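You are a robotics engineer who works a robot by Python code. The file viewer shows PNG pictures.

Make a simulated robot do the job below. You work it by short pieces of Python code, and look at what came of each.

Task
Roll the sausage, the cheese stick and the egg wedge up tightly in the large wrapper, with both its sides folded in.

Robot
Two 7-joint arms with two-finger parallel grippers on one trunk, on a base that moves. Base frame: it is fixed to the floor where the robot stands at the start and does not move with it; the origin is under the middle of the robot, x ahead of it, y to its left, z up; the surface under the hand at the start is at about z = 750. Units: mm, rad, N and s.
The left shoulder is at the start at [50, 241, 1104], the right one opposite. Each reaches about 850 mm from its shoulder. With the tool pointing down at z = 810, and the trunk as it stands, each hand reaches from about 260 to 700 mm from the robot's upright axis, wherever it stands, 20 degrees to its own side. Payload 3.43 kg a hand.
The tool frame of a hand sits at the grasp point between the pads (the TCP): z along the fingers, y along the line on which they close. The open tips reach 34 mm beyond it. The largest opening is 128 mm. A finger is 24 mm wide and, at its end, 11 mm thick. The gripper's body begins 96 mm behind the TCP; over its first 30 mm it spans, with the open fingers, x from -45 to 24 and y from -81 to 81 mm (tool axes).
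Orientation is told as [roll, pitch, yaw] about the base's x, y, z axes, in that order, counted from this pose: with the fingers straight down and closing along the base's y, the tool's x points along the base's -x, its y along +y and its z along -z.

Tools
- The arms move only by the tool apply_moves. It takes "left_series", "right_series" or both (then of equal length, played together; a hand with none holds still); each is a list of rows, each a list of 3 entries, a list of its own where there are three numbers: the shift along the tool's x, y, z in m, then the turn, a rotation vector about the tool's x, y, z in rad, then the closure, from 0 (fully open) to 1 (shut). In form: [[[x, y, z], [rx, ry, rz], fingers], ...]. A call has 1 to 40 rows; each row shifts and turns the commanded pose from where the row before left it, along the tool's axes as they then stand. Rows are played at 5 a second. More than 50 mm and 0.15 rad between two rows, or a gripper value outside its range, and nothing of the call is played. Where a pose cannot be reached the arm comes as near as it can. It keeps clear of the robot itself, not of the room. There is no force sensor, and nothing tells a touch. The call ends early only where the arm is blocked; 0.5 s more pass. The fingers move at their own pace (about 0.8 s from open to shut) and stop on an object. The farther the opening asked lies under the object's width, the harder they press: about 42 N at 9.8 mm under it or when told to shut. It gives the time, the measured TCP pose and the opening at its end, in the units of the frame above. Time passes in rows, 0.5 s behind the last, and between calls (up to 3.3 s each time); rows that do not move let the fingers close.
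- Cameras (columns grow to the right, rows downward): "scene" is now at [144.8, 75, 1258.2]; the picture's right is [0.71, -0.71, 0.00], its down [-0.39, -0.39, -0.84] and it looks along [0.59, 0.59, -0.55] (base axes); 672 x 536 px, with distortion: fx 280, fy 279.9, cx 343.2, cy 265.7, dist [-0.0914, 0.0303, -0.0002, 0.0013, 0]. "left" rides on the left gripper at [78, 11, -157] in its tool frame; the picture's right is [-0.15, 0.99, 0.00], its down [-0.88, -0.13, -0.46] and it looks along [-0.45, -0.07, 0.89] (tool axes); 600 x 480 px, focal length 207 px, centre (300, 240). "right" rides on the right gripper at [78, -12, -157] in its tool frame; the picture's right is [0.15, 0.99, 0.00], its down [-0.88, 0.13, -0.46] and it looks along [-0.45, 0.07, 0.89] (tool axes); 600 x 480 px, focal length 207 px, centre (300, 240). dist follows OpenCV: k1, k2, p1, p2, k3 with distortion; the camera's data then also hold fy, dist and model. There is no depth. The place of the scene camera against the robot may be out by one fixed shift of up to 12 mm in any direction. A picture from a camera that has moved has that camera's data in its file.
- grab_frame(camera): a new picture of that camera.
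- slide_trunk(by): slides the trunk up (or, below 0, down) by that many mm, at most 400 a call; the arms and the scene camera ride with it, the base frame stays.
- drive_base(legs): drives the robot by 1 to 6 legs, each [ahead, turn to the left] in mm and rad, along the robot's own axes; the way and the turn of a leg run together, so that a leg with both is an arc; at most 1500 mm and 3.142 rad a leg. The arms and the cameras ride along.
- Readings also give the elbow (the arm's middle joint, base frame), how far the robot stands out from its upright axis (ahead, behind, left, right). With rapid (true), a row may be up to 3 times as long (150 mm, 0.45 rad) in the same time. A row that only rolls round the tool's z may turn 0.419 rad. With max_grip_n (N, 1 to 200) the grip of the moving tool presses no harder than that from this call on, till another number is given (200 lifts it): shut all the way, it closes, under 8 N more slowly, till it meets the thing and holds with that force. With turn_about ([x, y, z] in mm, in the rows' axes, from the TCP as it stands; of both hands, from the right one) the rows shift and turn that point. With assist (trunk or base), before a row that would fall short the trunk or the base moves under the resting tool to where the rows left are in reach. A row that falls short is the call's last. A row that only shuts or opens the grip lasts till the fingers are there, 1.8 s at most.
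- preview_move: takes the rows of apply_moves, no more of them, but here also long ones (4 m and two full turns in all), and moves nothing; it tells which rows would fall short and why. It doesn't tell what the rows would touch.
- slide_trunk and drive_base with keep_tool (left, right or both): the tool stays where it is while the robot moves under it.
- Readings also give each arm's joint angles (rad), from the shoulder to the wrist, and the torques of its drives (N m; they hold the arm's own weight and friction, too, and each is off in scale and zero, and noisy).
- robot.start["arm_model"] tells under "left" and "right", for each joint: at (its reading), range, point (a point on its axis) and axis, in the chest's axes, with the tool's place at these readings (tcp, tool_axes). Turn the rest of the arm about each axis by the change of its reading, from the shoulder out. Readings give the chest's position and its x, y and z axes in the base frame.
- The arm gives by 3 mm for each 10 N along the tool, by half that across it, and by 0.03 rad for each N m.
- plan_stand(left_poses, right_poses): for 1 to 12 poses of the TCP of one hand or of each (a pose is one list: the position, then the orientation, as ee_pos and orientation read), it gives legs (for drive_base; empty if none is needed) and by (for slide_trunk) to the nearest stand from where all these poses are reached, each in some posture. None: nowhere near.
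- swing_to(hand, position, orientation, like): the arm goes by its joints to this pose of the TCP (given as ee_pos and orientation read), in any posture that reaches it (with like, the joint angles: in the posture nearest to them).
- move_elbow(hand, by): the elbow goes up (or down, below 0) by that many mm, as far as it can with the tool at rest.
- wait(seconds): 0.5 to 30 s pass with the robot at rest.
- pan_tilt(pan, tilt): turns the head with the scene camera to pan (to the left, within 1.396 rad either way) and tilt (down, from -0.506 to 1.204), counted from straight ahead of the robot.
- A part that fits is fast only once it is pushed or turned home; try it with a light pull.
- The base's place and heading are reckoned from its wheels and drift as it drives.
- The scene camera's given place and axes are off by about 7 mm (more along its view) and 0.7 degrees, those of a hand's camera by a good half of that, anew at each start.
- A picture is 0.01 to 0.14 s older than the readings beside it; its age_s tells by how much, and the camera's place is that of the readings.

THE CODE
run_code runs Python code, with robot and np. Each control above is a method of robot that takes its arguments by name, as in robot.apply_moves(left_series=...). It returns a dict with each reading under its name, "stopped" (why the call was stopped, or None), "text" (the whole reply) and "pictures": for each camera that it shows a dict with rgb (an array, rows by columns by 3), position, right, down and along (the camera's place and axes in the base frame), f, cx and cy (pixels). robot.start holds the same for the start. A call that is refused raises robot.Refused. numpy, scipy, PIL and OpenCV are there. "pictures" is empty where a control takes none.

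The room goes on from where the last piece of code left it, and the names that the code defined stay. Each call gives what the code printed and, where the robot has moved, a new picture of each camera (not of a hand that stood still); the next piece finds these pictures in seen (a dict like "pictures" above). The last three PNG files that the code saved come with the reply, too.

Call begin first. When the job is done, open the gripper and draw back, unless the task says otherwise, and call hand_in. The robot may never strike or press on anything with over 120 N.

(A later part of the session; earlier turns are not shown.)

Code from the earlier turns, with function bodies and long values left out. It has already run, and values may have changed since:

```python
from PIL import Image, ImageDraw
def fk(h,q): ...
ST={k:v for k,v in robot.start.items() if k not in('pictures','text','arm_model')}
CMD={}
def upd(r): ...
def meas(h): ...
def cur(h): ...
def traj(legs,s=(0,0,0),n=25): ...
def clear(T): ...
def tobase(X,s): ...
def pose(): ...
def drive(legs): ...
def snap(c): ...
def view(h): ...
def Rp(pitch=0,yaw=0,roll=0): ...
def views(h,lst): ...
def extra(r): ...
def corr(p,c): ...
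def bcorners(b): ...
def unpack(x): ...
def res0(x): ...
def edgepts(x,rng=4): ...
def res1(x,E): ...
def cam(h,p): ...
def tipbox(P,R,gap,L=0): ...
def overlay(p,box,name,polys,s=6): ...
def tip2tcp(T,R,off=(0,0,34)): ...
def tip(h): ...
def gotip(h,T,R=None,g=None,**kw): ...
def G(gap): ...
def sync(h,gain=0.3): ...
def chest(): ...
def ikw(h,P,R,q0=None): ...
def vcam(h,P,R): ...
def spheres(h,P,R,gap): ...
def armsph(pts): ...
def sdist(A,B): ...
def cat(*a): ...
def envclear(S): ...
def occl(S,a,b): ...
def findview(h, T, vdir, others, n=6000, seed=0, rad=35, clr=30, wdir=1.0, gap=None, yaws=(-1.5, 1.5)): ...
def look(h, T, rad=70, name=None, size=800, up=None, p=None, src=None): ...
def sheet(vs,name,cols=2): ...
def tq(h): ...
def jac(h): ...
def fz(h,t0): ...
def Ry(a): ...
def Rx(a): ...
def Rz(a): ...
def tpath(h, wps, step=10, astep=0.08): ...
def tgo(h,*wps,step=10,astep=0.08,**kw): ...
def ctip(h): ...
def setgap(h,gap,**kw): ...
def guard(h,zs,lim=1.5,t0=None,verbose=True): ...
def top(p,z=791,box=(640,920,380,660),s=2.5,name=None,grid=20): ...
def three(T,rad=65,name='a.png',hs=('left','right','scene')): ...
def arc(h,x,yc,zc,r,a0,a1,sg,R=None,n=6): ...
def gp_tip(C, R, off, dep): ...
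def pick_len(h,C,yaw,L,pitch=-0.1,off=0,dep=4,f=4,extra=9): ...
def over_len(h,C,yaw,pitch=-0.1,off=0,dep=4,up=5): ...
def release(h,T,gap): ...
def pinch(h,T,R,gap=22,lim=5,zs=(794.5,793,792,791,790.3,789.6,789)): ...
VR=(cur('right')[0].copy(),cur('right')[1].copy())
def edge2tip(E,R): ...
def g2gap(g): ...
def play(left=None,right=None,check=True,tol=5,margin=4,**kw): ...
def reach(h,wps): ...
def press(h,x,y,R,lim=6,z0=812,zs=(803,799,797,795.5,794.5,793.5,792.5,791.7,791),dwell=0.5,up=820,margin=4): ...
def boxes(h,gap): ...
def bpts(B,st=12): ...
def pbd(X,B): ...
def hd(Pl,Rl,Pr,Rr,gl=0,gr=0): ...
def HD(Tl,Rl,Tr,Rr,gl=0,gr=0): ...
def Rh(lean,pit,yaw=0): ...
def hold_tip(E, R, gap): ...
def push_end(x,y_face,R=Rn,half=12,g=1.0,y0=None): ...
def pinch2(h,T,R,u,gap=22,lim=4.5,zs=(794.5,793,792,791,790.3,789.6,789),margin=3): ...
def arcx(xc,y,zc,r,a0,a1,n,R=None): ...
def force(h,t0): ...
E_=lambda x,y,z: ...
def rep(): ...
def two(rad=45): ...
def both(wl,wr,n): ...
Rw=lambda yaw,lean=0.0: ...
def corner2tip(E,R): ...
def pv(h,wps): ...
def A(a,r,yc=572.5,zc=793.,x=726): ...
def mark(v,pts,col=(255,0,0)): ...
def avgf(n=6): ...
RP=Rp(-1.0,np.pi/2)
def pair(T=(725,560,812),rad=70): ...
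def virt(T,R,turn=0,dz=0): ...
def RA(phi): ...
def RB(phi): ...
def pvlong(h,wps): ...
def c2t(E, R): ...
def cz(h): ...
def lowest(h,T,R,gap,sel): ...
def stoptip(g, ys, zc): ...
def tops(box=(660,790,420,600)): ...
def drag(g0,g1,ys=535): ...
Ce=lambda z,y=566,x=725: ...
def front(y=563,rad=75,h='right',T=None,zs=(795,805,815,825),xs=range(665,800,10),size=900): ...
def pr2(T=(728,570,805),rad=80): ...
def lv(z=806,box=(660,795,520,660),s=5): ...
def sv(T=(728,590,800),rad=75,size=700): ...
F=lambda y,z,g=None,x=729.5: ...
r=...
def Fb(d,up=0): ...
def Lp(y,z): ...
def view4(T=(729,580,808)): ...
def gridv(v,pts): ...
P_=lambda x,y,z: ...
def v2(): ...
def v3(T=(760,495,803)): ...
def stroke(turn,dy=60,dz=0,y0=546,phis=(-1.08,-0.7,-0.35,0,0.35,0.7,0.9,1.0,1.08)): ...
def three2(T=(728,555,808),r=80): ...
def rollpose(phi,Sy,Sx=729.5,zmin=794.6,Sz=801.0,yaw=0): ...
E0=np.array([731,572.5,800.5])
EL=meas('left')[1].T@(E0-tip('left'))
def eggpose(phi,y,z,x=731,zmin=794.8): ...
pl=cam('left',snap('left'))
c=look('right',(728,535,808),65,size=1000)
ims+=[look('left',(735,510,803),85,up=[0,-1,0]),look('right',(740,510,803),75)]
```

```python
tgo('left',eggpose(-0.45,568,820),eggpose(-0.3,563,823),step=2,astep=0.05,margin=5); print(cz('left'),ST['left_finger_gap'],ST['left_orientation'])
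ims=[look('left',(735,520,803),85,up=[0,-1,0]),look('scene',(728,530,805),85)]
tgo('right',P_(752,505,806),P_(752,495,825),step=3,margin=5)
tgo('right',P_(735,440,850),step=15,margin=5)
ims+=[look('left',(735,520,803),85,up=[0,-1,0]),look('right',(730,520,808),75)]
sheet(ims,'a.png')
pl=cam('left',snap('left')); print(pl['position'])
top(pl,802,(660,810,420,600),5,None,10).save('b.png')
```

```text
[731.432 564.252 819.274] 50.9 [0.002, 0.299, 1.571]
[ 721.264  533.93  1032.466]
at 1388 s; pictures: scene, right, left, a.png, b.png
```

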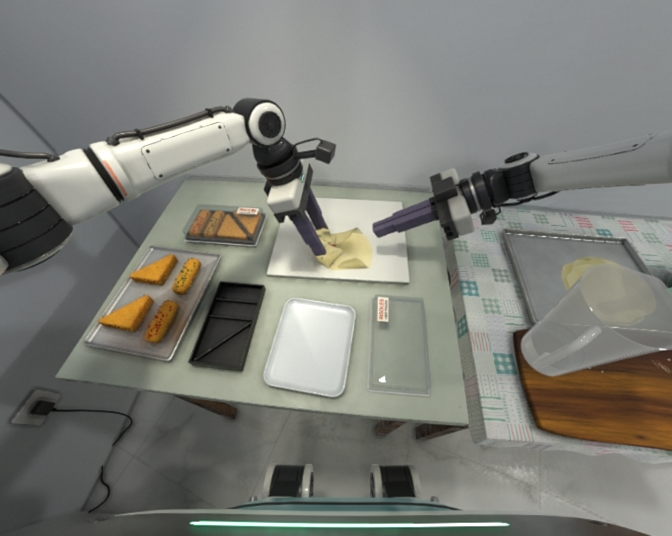

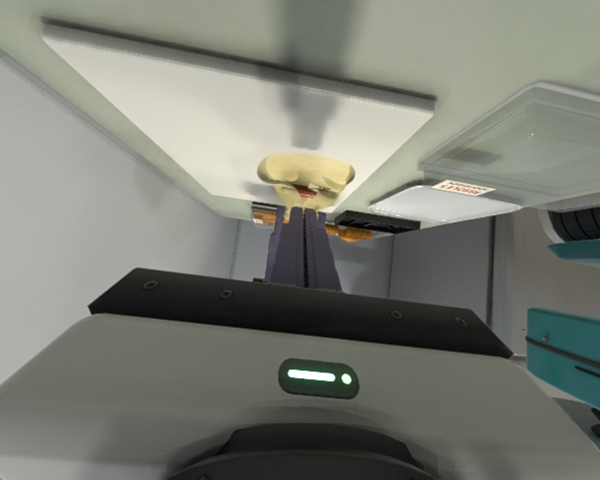

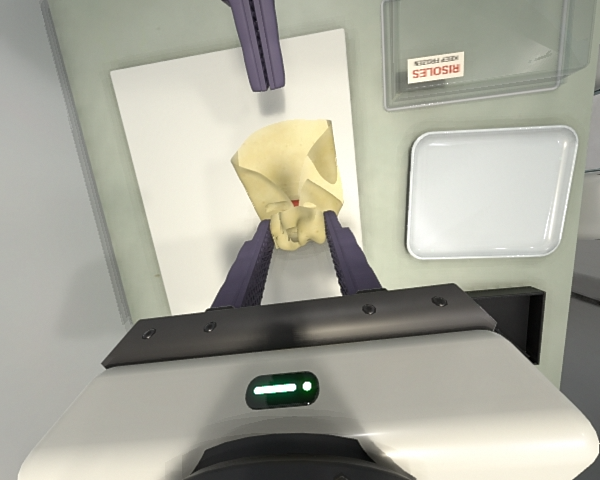

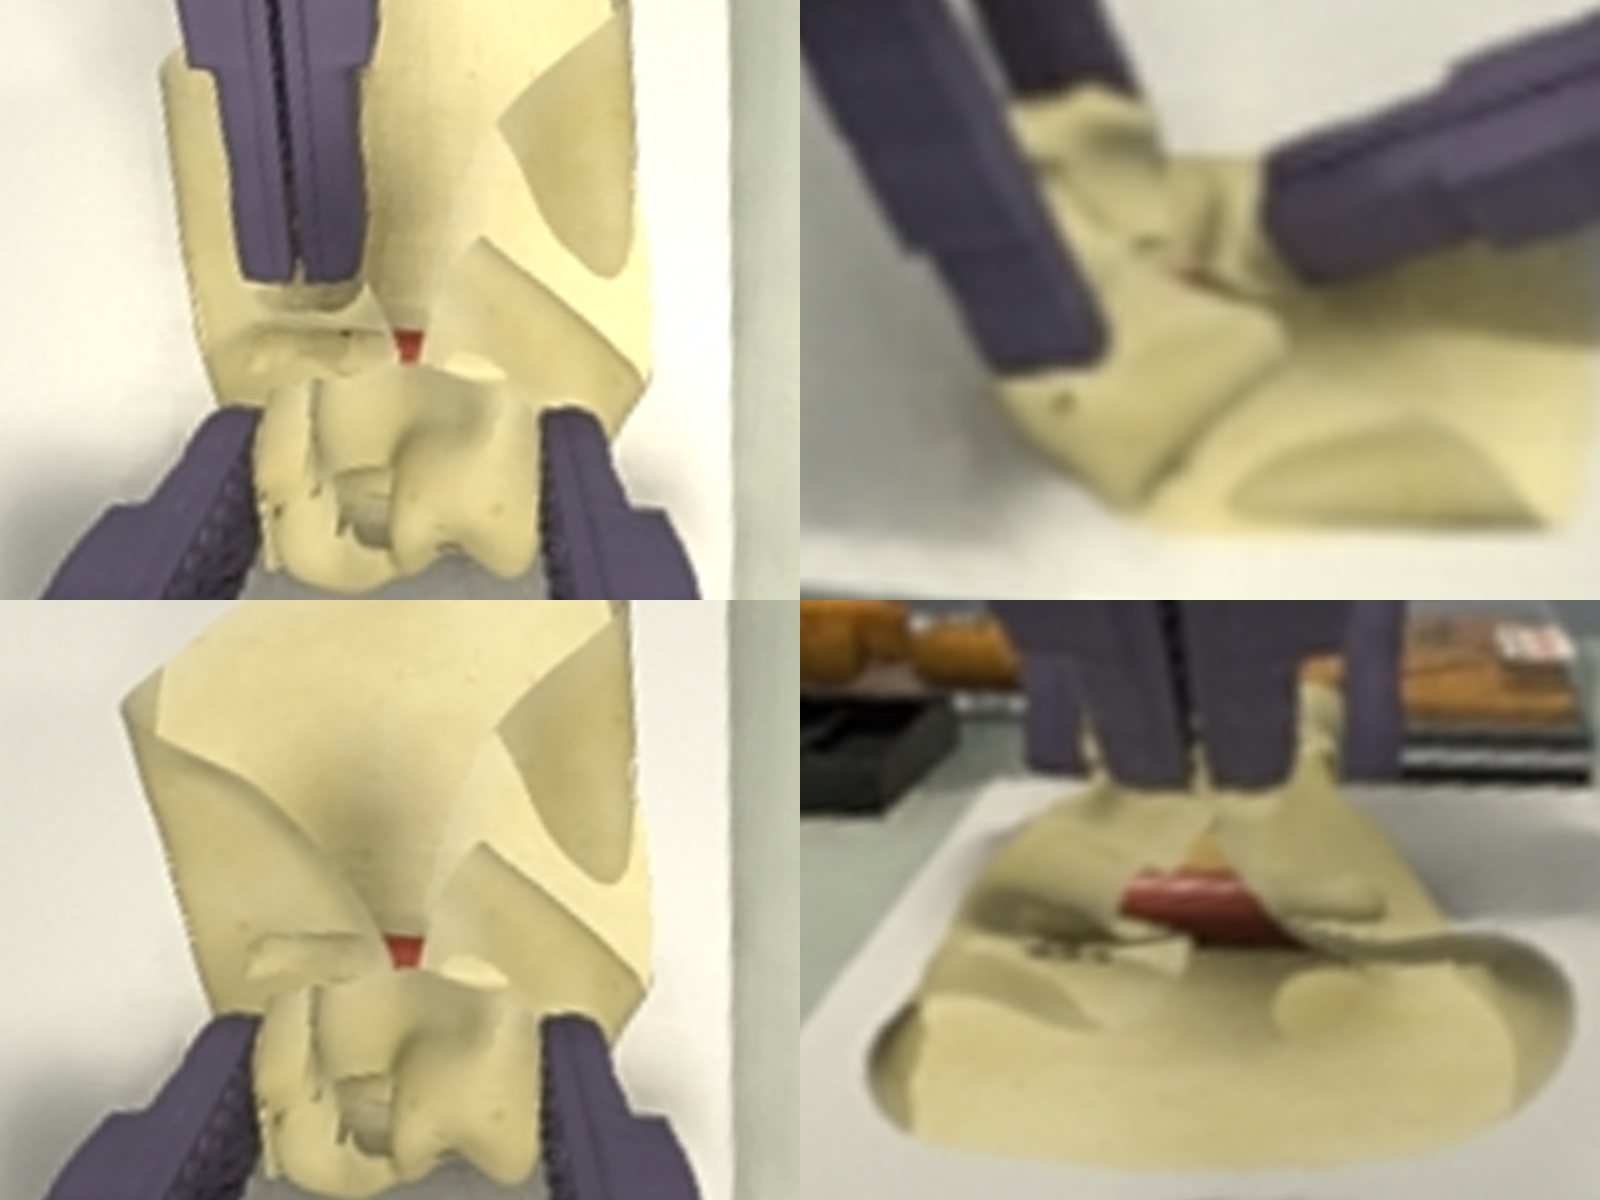

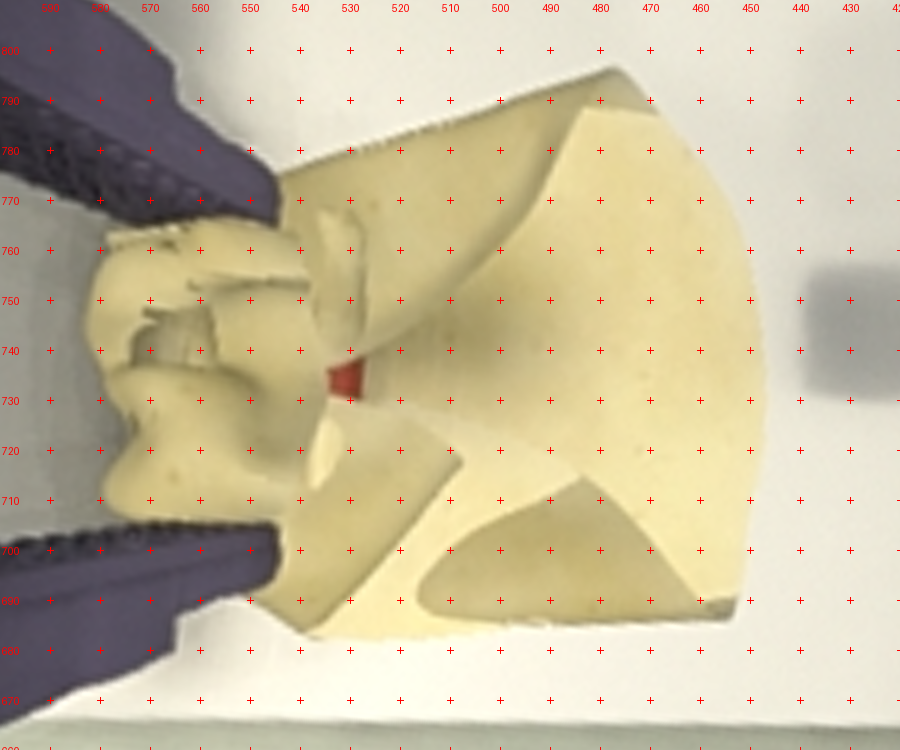

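```python
tgo('right',P_(814,470,840),P_(814,488,797),step=10,margin=5)
tgo('right',P_(798,489,797),P_(788,490,798),P_(782,490,798),step=3,margin=5); print(cz('right'))
ims=[look('left',(735,520,803),85,up=[0,-1,0]),look('right',(740,520,808),75)]
tgo('left',eggpose(-0.15,551,826),step=2,astep=0.05,margin=5); print(cz('left'),ST['left_finger_gap'],ST['left_orientation'])
ims+=[look('left',(735,520,803),85,up=[0,-1,0]),look('right',(740,520,808),75)]
sheet(ims,'a.png')
pl=cam('left',snap('left')); print(pl['position'])
top(pl,802,(660,810,420,600),5,None,10).save('b.png')
Image.fromarray(look('scene',(728,530,805),70)['rgb']).save('c.png')
```

```text
Traceback (most recent call last):
  File "code250", line 1, in <module>
    tgo('right',P_(814,470,840),P_(814,488,797),step=10,margin=5)
    ~~~^^^^^^^^^^^^^^^^^^^^^^^^^^^^^^^^^^^^^^^^^^^^^^^^^^^^^^^^^^
  File "code30", line 14, in tgo
    def tgo(h,*wps,step=10,astep=0.08,**kw): return play(**{h:tpath(h,wps,step,astep)},**kw)
                                                    ~~~~^^^^^^^^^^^^^^^^^^^^^^^^^^^^^^^^^^^^
  File "code108", line 15, in play
    return _play0(left=left,right=right,check=check,tol=tol,**kw)
  File "code22", line 18, in play
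    raise RuntimeError('preview: '+pv['text'])
RuntimeError: preview: right hand would fall short: row 13 (row 13: the arm is stretched; short by 9.0 mm and 0.0 rad; the last pose is in reach with the trunk moved by -50.0 mm; with assist the robot looks for a place from which the rows are in reach)
at 1388 s; pictures: scene
```

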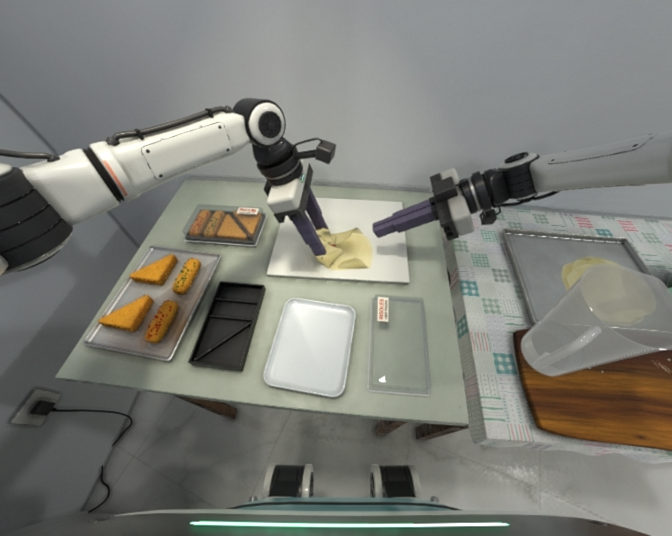

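```python
tgo('right',P_(805,485,845),P_(805,497,802),step=10,margin=5)
tgo('right',P_(798,495,798),P_(788,492,798),P_(782,491,798),step=3,margin=5); print(cz('right'))
ims=[look('left',(735,520,803),85,up=[0,-1,0]),look('right',(740,520,808),75)]
tgo('left',eggpose(-0.15,551,826),step=2,astep=0.05,margin=5); print(cz('left'),ST['left_finger_gap'],ST['left_orientation'])
ims+=[look('left',(735,520,803),85,up=[0,-1,0]),look('right',(740,520,808),75)]
sheet(ims,'a.png')
pl=cam('left',snap('left')); print(pl['position'])
top(pl,802,(660,810,420,600),5,None,10).save('b.png')
Image.fromarray(look('scene',(728,530,805),70)['rgb']).save('c.png')
```

```text
[782.407 489.455 797.554]
[731.194 554.184 820.089] 50.9 [-0.003, 0.15, 1.572]
[ 720.037  492.484 1027.836]
at 1399 s; pictures: scene, right, left, a.png, b.png, c.png
```

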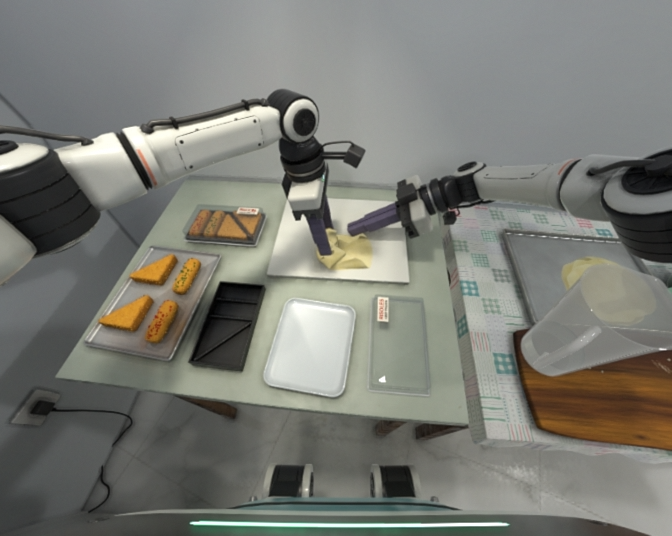

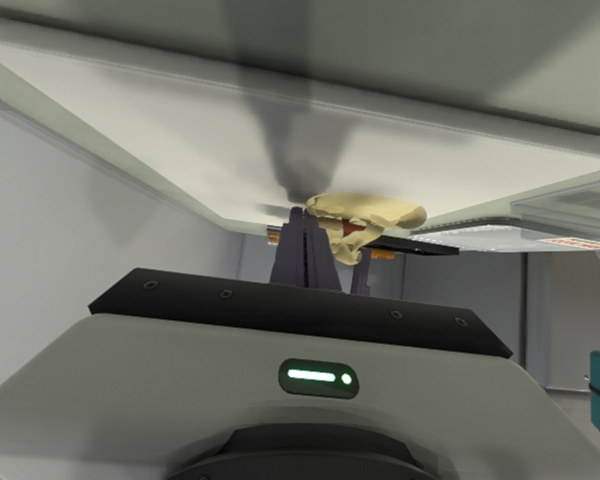

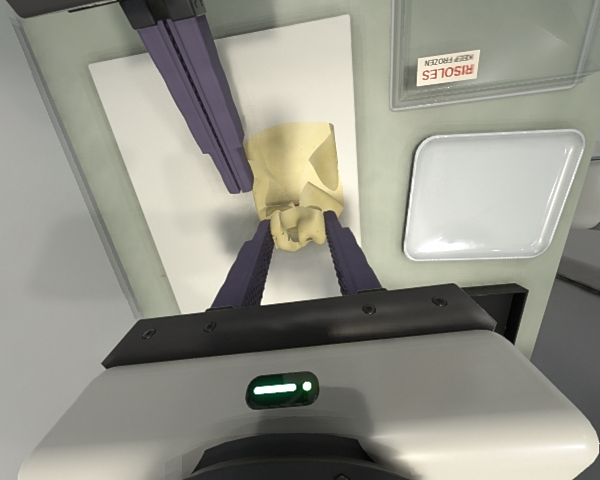

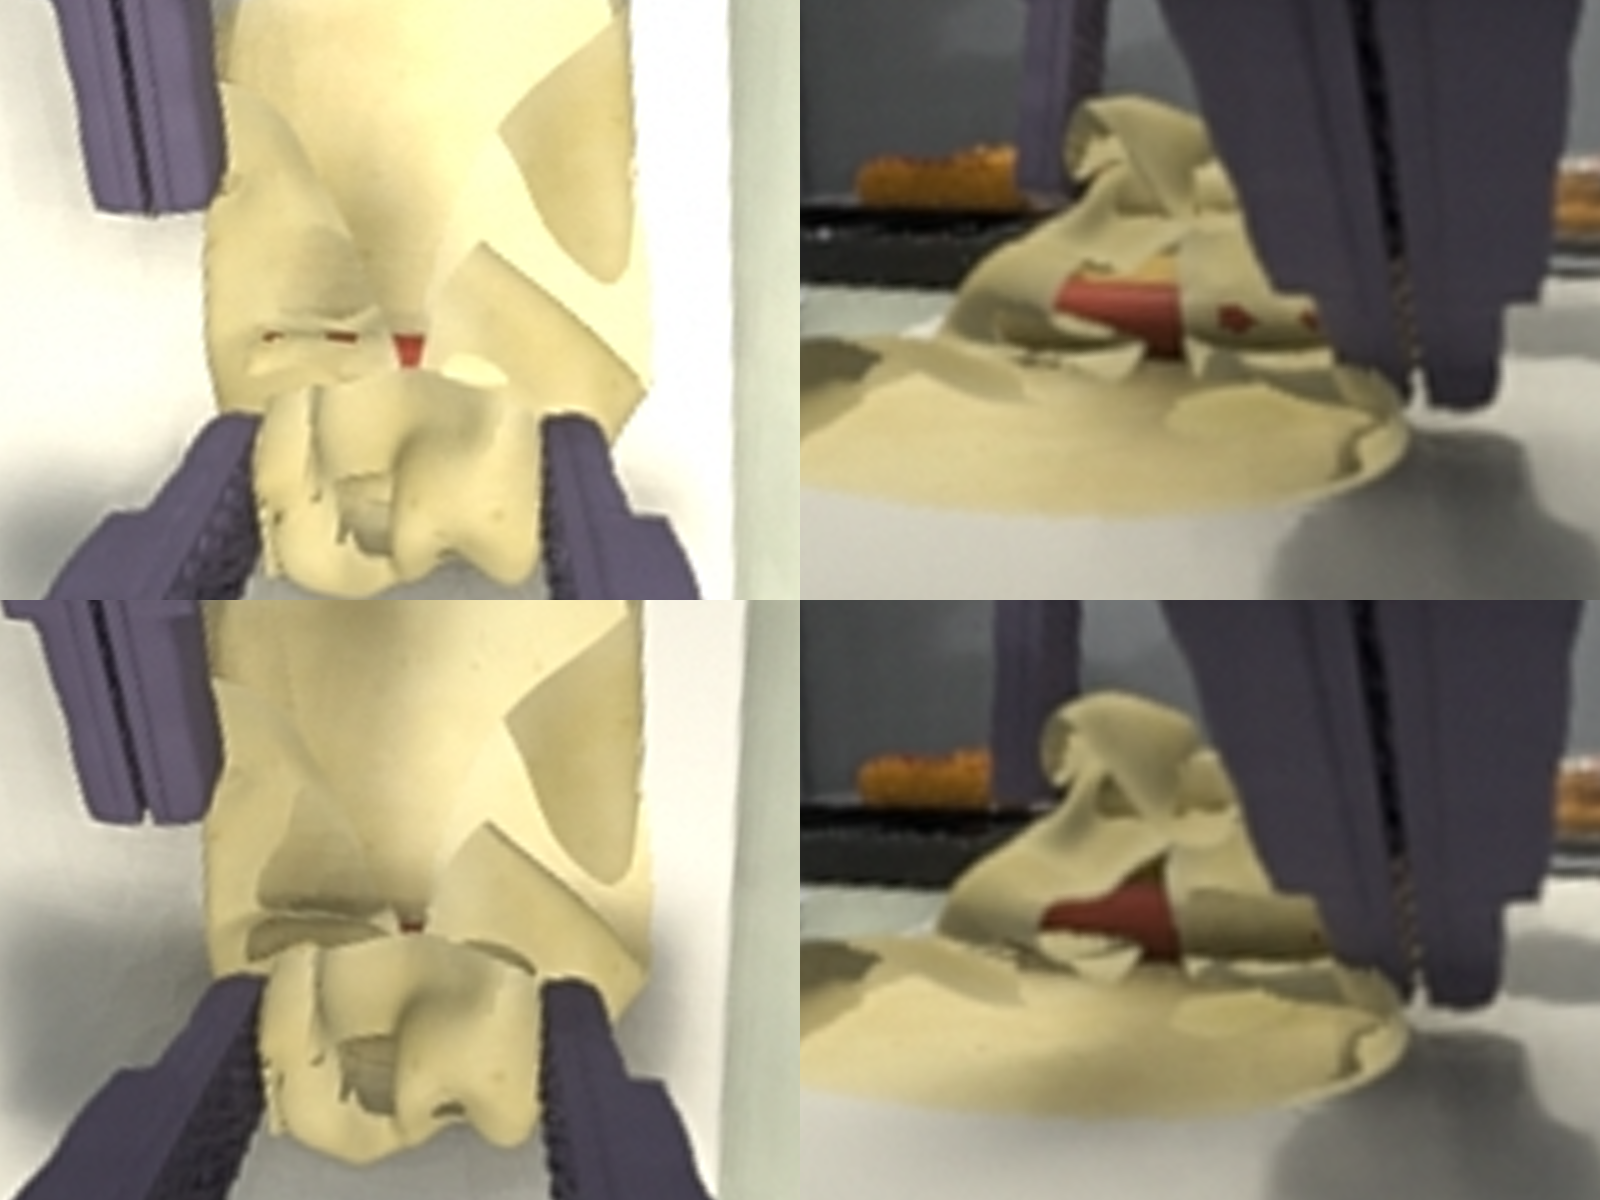

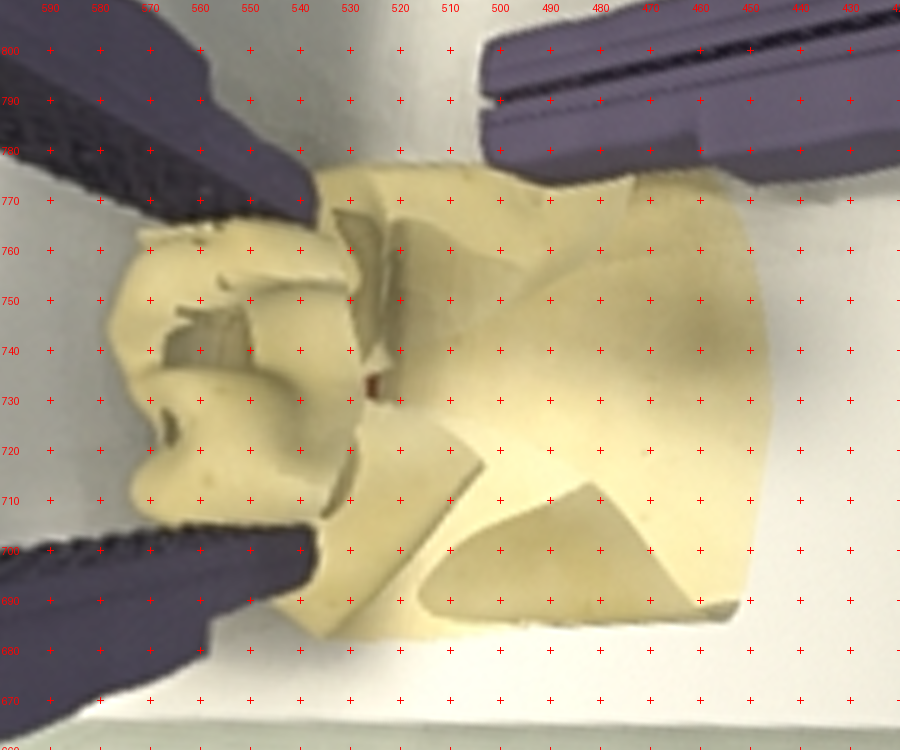

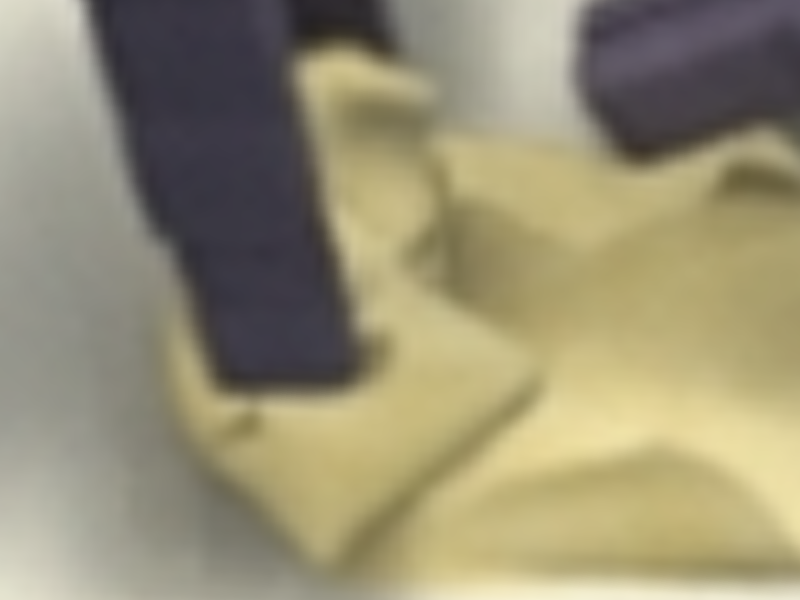

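```python
def stage_view():
    ims=[look('left',(732,520,808),70,up=[0,0,1] if cur('left')[1][1,2]>0.05 else [0,-1,0]),look('right',(735,520,810),65),look('scene',(728,520,808),70)]
    sheet(ims,'a.png')
    pl=cam('left',snap('left')); top(pl,802,(660,810,420,600),5,None,10).save('b.png'); print(pl['position'])
    print('egg',tip('left')+meas('left')[1]@EL,cz('left'),ST['left_finger_gap'],ST['left_orientation'])
for ph in (0,0.1,0.2,0.3):
    T,R=eggpose(ph,508,810); Pr,Rr=meas('right'); print(ph,round(hd(tip2tcp(T,R),R,Pr,Rr,51,0),1),end='; ')
tgo('left',eggpose(0.0,534,826),step=2,astep=0.05,margin=5)
stage_view()
```

```text
0 1.5; 0.1 -1.4; 0.2 -4.3; 0.3 -11.7; [ 720.159  444.328 1017.408]
egg [731.368 532.772 826.928] [731.364 537.764 822.452] 50.9 [0.001, 0.004, 1.571]
at 1405 s; pictures: scene, left, a.png, b.png
```

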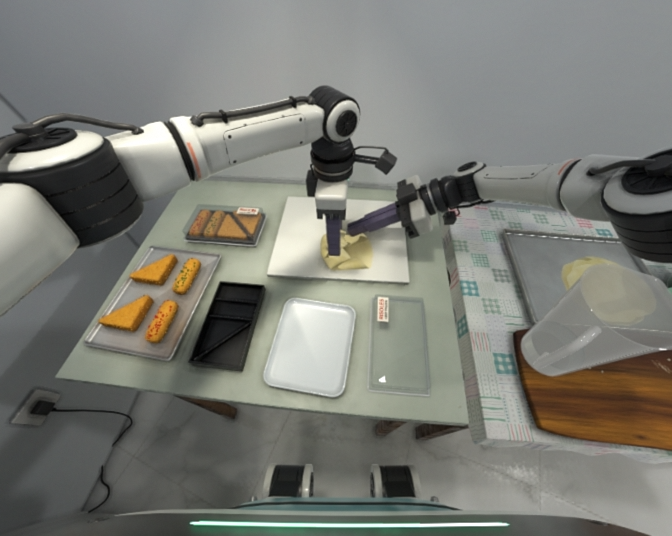

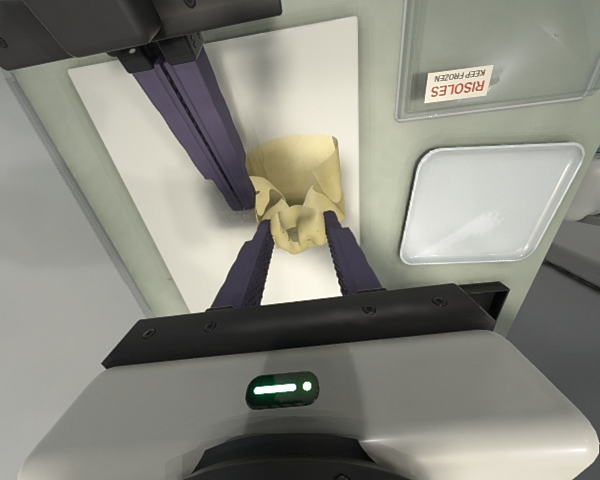

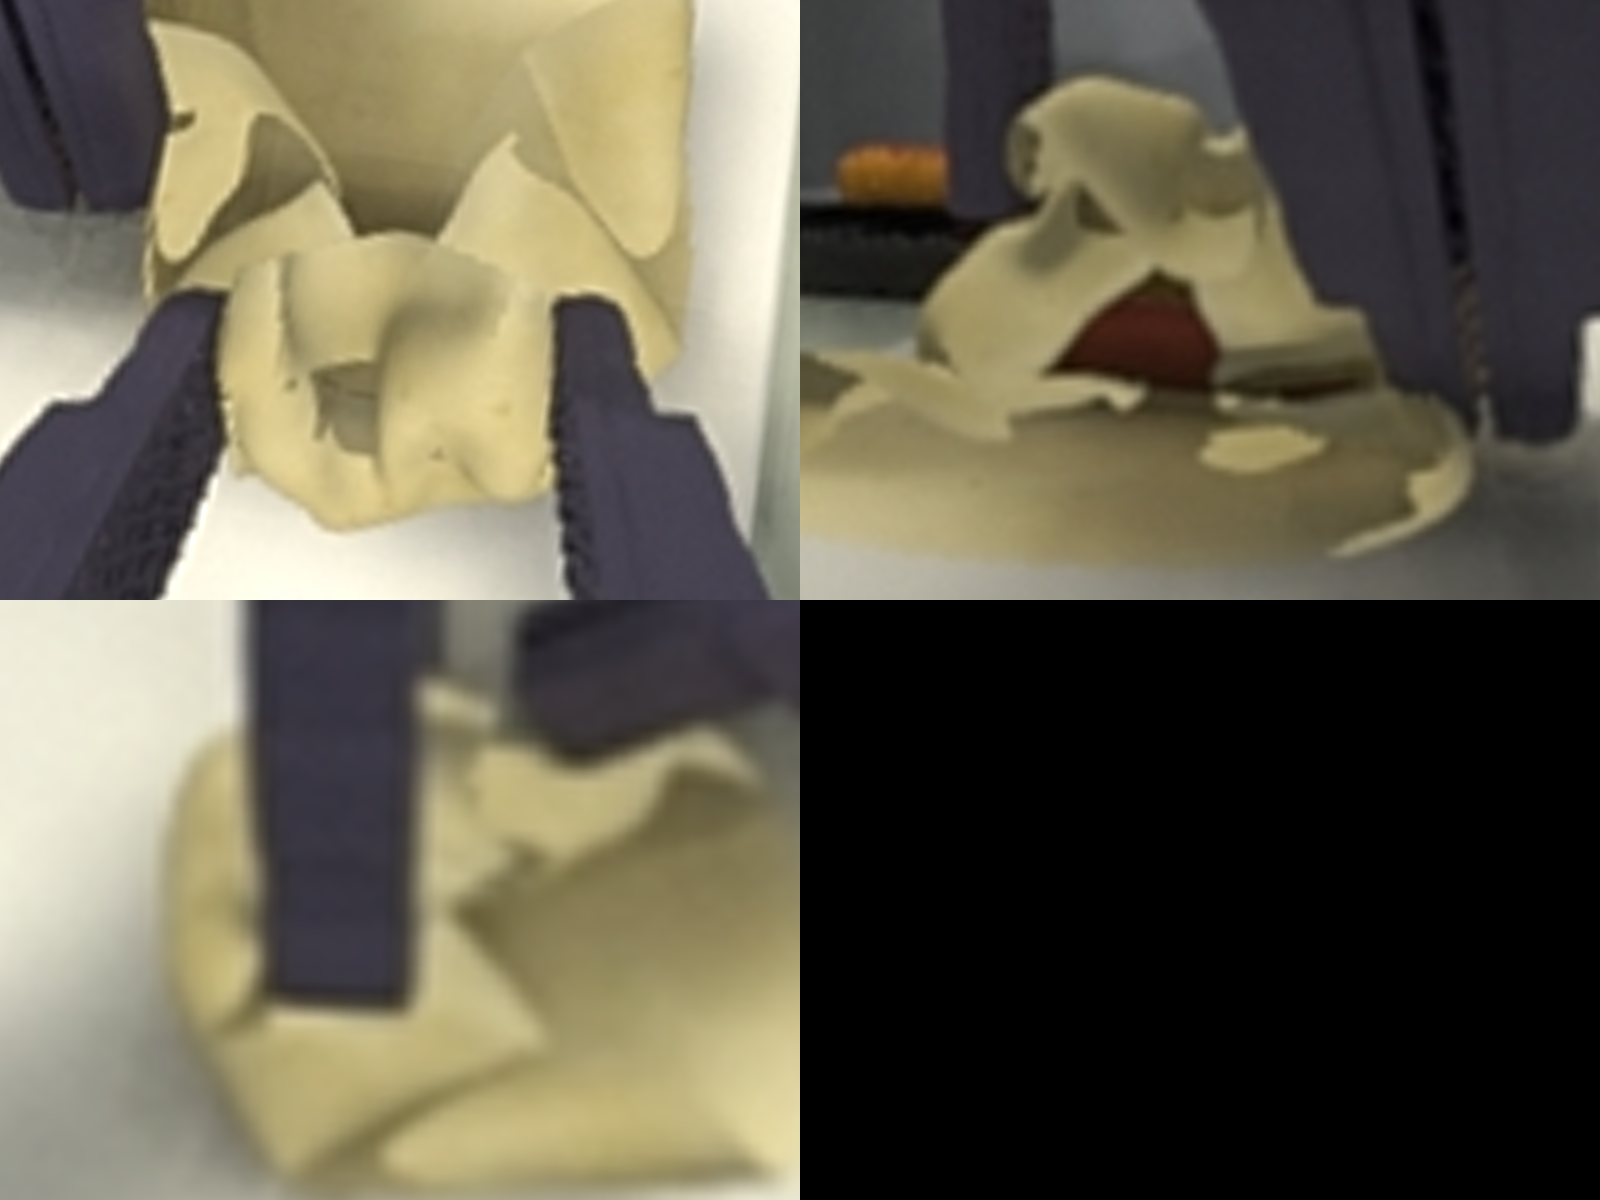

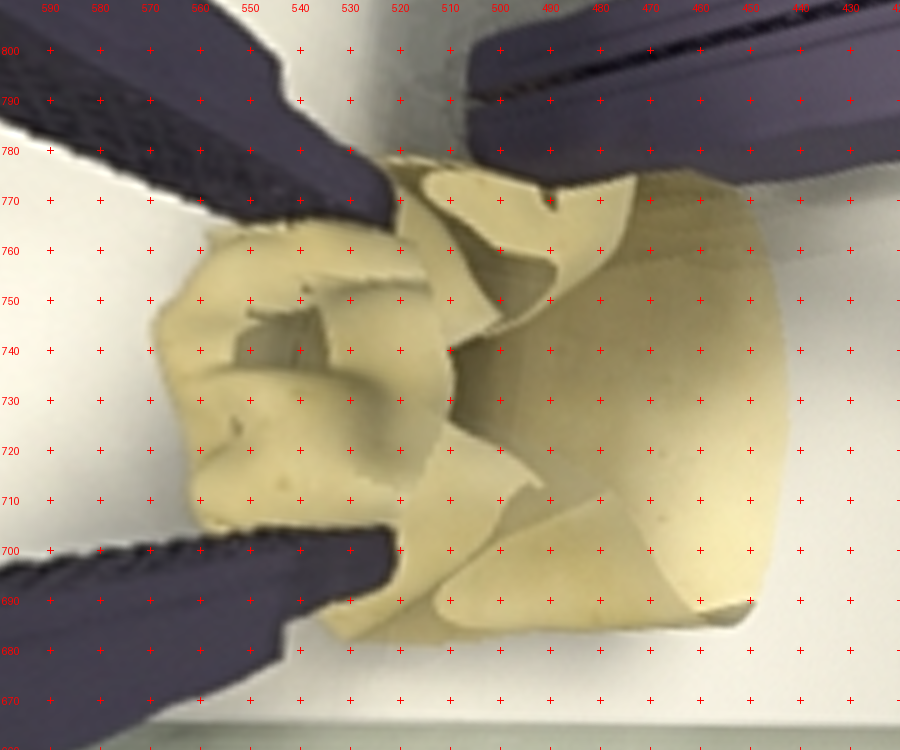

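```python
tgo('right',P_(790,487,802),P_(795,475,830),P_(770,400,870),step=8,margin=3)
stage_view()
print(ST['right_elbow'],ST['left_elbow'])
def st2(turn,dz,yend=505,phis=(0,0.3,0.5,0.65,0.8,0.9,1.0)):
    w=[]
    for p in phis:
        T,R=eggpose(p,533+(yend-533)*p,826-14*p); w.append(virt(T,R,turn,dz))
    return w
for turn,dz in ((0,0),(0,-100),(-0.3,-80),(-0.4,-80),(-0.4,-130),(-0.45,-130)):
    print(turn,dz,pvlong('left',st2(turn,dz))[:170])
```

```text
[ 720.059  444.228 1017.408]
egg [731.068 532.772 826.628] [731.064 537.764 822.152] 50.9 [0.001, 0.004, 1.571]
[522.9, 123.7, 1190.6] [520.9, 739.9, 1124.6]
0 0 left hand would fall short: row 3, 4, 5, 6, 7 (row 3: the arm would meet the robot's body; short by 12.0 mm and 0.192 rad; no clear posture reaches the last pose from her
0 -100 left hand would fall short: row 3, 4, 5, 6, 7 (row 3: the arm would meet the robot's body; short by 9.0 mm and 0.157 rad; no clear posture reaches the last pose from here
-0.3 -80 left hand would fall short: row 6, 7 (row 6: the arm would meet the robot's body; short by 4.0 mm and 0.07 rad; no clear posture reaches the last pose from here; it does 
-0.4 -80 every row is in reach
-0.4 -130 every row is in reach
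-0.45 -130 every row is in reach
at 1408 s; pictures: scene, right, a.png, b.png
```

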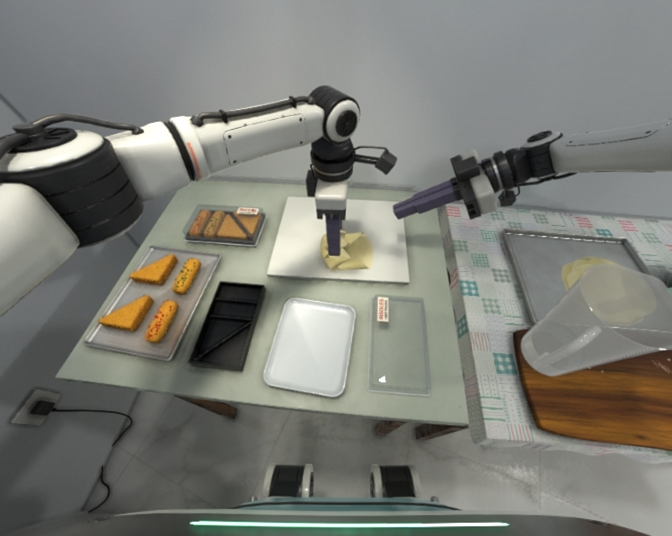

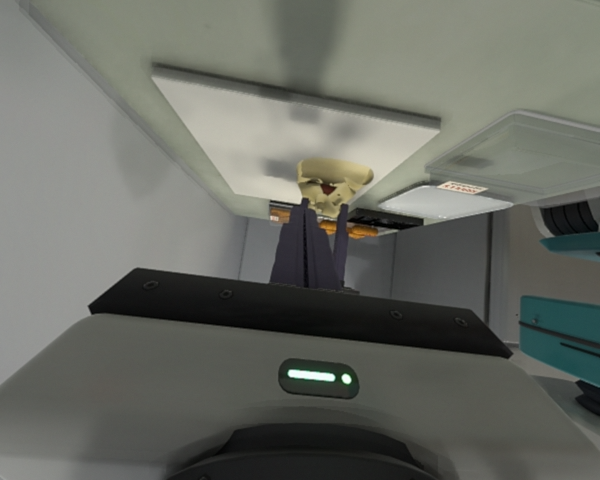

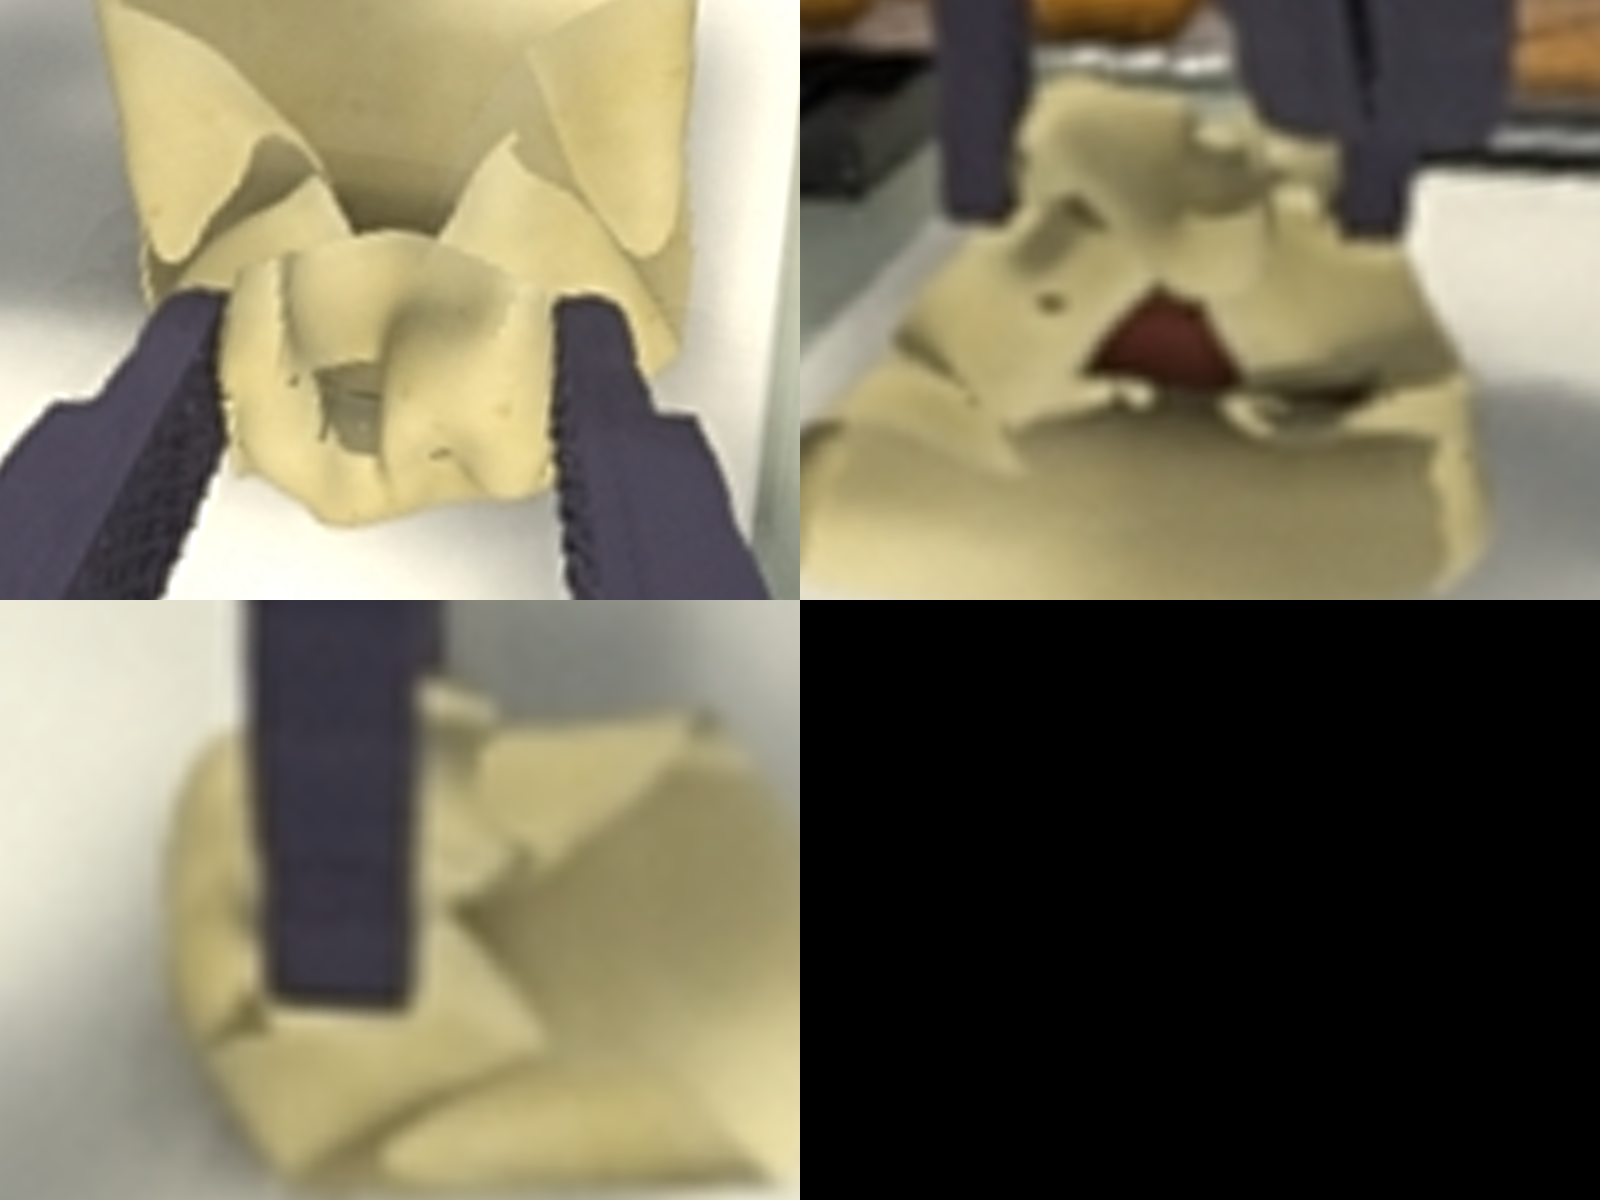

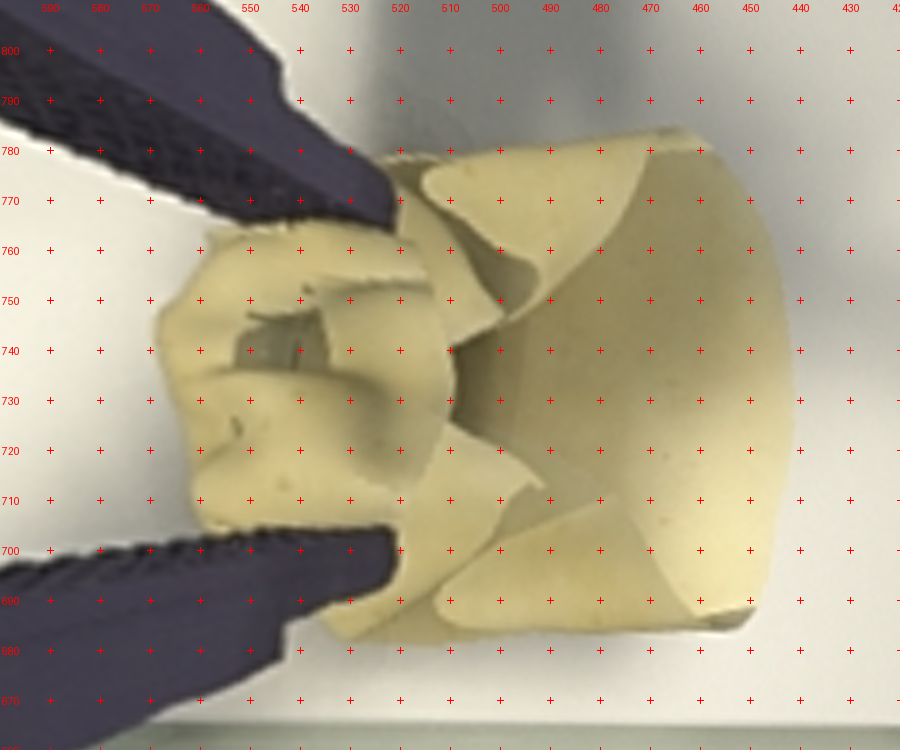

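```python
tgo('right',P_(740,370,950),P_(690,330,1130),step=25,margin=20)
print(tip('right'),ST['right_elbow'])
r=upd(robot.slide_trunk(by=-80,keep_tool='left')); CMD.pop('right',None); print(r['stopped'],extra(r),tip('left'),ST['left_orientation'],tip('right'),ST['chest position'])
r=upd(robot.drive_base(legs=[[0,-0.2]],keep_tool='left')); print(r['stopped'],extra(r),pose(),tip('left'),ST['left_orientation'],tip('right'),ST['right_elbow'])
CMD.clear()
sheet([look('left',(732,520,808),70,up=[0,-1,0]),look('scene',(728,520,808),70)],'a.png')
```

```text
Traceback (most recent call last):
  File "code254", line 1, in <module>
    tgo('right',P_(740,370,950),P_(690,330,1130),step=25,margin=20)
    ~~~^^^^^^^^^^^^^^^^^^^^^^^^^^^^^^^^^^^^^^^^^^^^^^^^^^^^^^^^^^^^
  File "code30", line 14, in tgo
    def tgo(h,*wps,step=10,astep=0.08,**kw): return play(**{h:tpath(h,wps,step,astep)},**kw)
                                                    ~~~~^^^^^^^^^^^^^^^^^^^^^^^^^^^^^^^^^^^^
  File "code108", line 15, in play
    return _play0(left=left,right=right,check=check,tol=tol,**kw)
  File "code22", line 18, in play
    raise RuntimeError('preview: '+pv['text'])
RuntimeError: preview: right hand would fall short: row 4, 5, 6, 7, 8, 9, 10, 11, 12 (row 4: joint 3, 5 at its end (1 is at the shoulder); short by 22.0 mm and 0.0 rad; another posture of the arm reaches the last pose; with assist the robot looks for a place from which the rows are in reach)
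at 1408 s; pictures: scene
```

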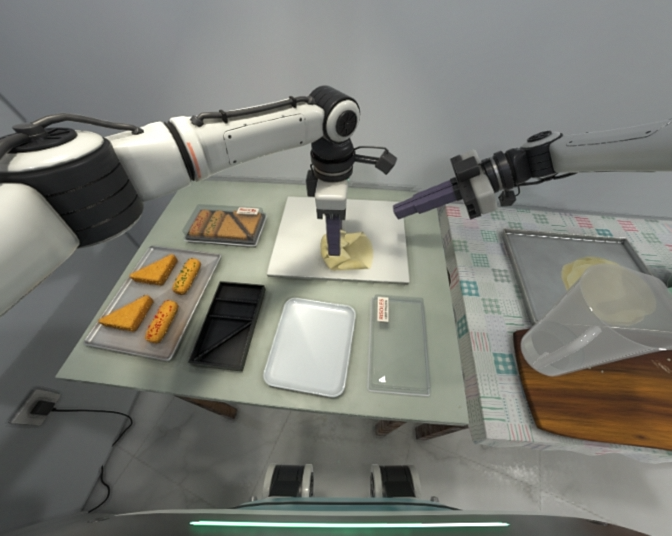

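```python
print(ST['right_joint angles'],VR)
c={'a':[([770,400,920],Rp(-0.9,1.4)),([750,360,1000],Rp(-0.7,1.1)),([720,300,1120],Rp(-0.7,0.8))],
'b':[([770,400,920],Rp(-0.8,1.57)),([750,360,1000],Rp(-0.5,1.57)),([700,300,1110],Rp(-0.4,1.4))],
'c':[([770,400,900],Rp(-0.95,1.3)),([770,350,950],Rp(-0.9,0.9)),([760,300,1110],Rp(-0.9,0.5))],
'd':[([770,420,950],RP),([770,420,1050],RP),([770,400,1130],RP)]}
for k,w in c.items(): print(k,pv('right',w)[:200])
```

```text
[1.677, 0.489, -2.48, 0.984, -2.852, -1.038, -2.0] (array([829.678, 403.812, 907.799]), array([[-0.495, -0.623,  0.605],
       [-0.194,  0.759,  0.622],
       [-0.847,  0.19 , -0.497]]))
a right hand would fall short: row 2, 3, 4, 5, 6, 7, 8, 9, 10, 11 (row 2: joint 3, 5 at its end (1 is at the shoulder); short by 9.0 mm and 0.035 rad; another posture of the arm reaches the last pose; w
b right hand would fall short: row 1, 2, 3, 4, 5, 6, 7, 8, 9, 10, 11 (row 1: joint 3, 5 at its end (1 is at the shoulder); short by 5.0 mm and 0.017 rad; another posture of the arm reaches the last pose
c right hand would fall short: row 4, 5, 6, 7, 8, 9, 10, 11 (row 4: joint 3, 5 at its end (1 is at the shoulder); short by 13.0 mm and 0.07 rad; another posture of the arm reaches the last pose; with as
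d right hand would fall short: row 10 (row 10: joint 3, 5 at its end (1 is at the shoulder); short by 10.0 mm and 0.017 rad; another posture of the arm reaches the last pose; with assist the robot looks
at 1408 s; pictures: scene
```

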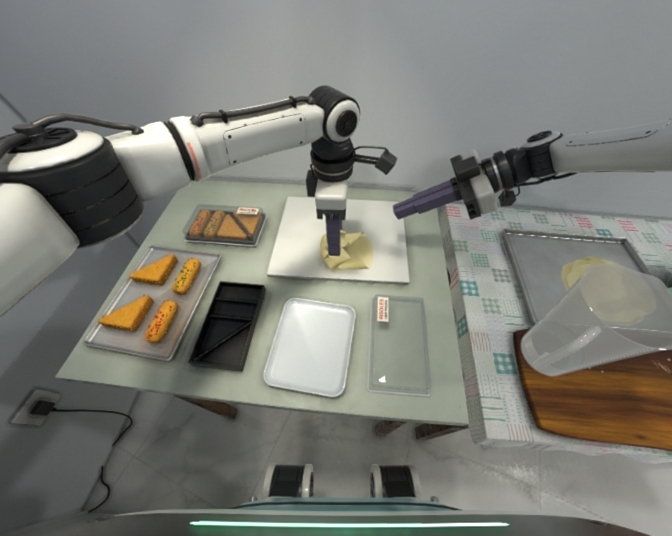

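```python
c={'e':[([800,385,930],Rp(-1.1,1.5)),([810,370,1020],Rp(-1.2,1.45)),([810,360,1140],Rp(-1.3,1.4))],
'f':[([810,385,930],Rp(-1.05,1.4)),([830,360,1020],Rp(-1.15,1.2)),([840,330,1140],Rp(-1.3,1.1))],
'g':[([800,385,930],Rp(-1.2,1.57)),([800,360,1020],Rp(-1.4,1.57)),([790,350,1150],Rp(-1.5,1.5))]}
Pl,Rl=meas('left')
for k,w in c.items():
    pts=tpath('right',w,30,0.14); print(k,round(min(hd(Pl,Rl,a,b,51,0) for a,b,_ in pts),1),pv('right',w)[:200])
```

```text
e 59.1 every row is in reach
f 70.8 every row is in reach
g 59.4 every row is in reach
at 1408 s; pictures: scene
```

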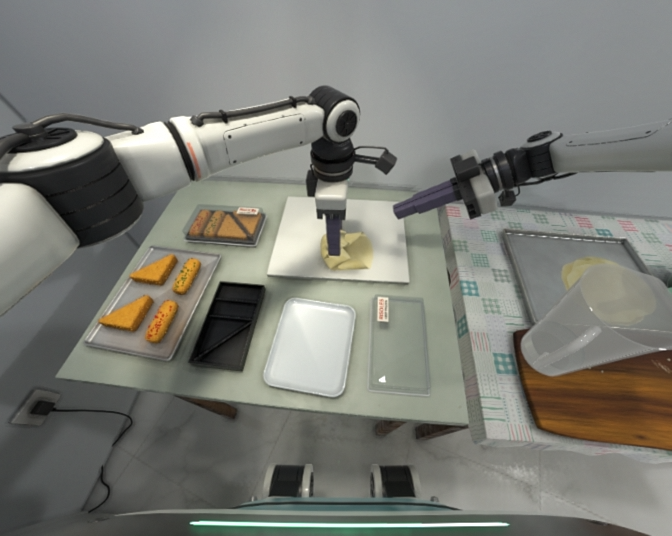

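```python
tgo('right',*c['e'],([810,355,1185],Rp(-1.35,1.4)),step=25,margin=20)
print(tip('right'),ST['right_elbow'])
r=upd(robot.slide_trunk(by=-80,keep_tool='left')); CMD.pop('right',None); print(r['stopped'],extra(r),tip('left'),ST['left_orientation'],tip('right'),ST['chest position'])
r=upd(robot.drive_base(legs=[[0,-0.2]],keep_tool='left')); print(r['stopped'],extra(r),pose(),tip('left'),ST['left_orientation'],tip('right'),ST['right_elbow'])
CMD.clear()
sheet([look('left',(732,520,808),70,up=[0,-1,0]),look('scene',(728,520,808),70)],'a.png')
```

```text
[ 810.496  353.767 1184.088] [467.9, 66.1, 1283.8]
None [] [730.966 525.764 822.1  ] [0.001, 0.004, 1.571] [ 810.533  352.568 1104.221] [176.4, 481.5, 1097.0]
None [] [175.2   479.3    -0.141] [730.832 529.834 822.4  ] [0.002, -0.001, 1.571] [ 773.664  233.572 1105.721] [386.3, 15.5, 1203.1]
at 1417 s; pictures: scene, right, left, a.png
```

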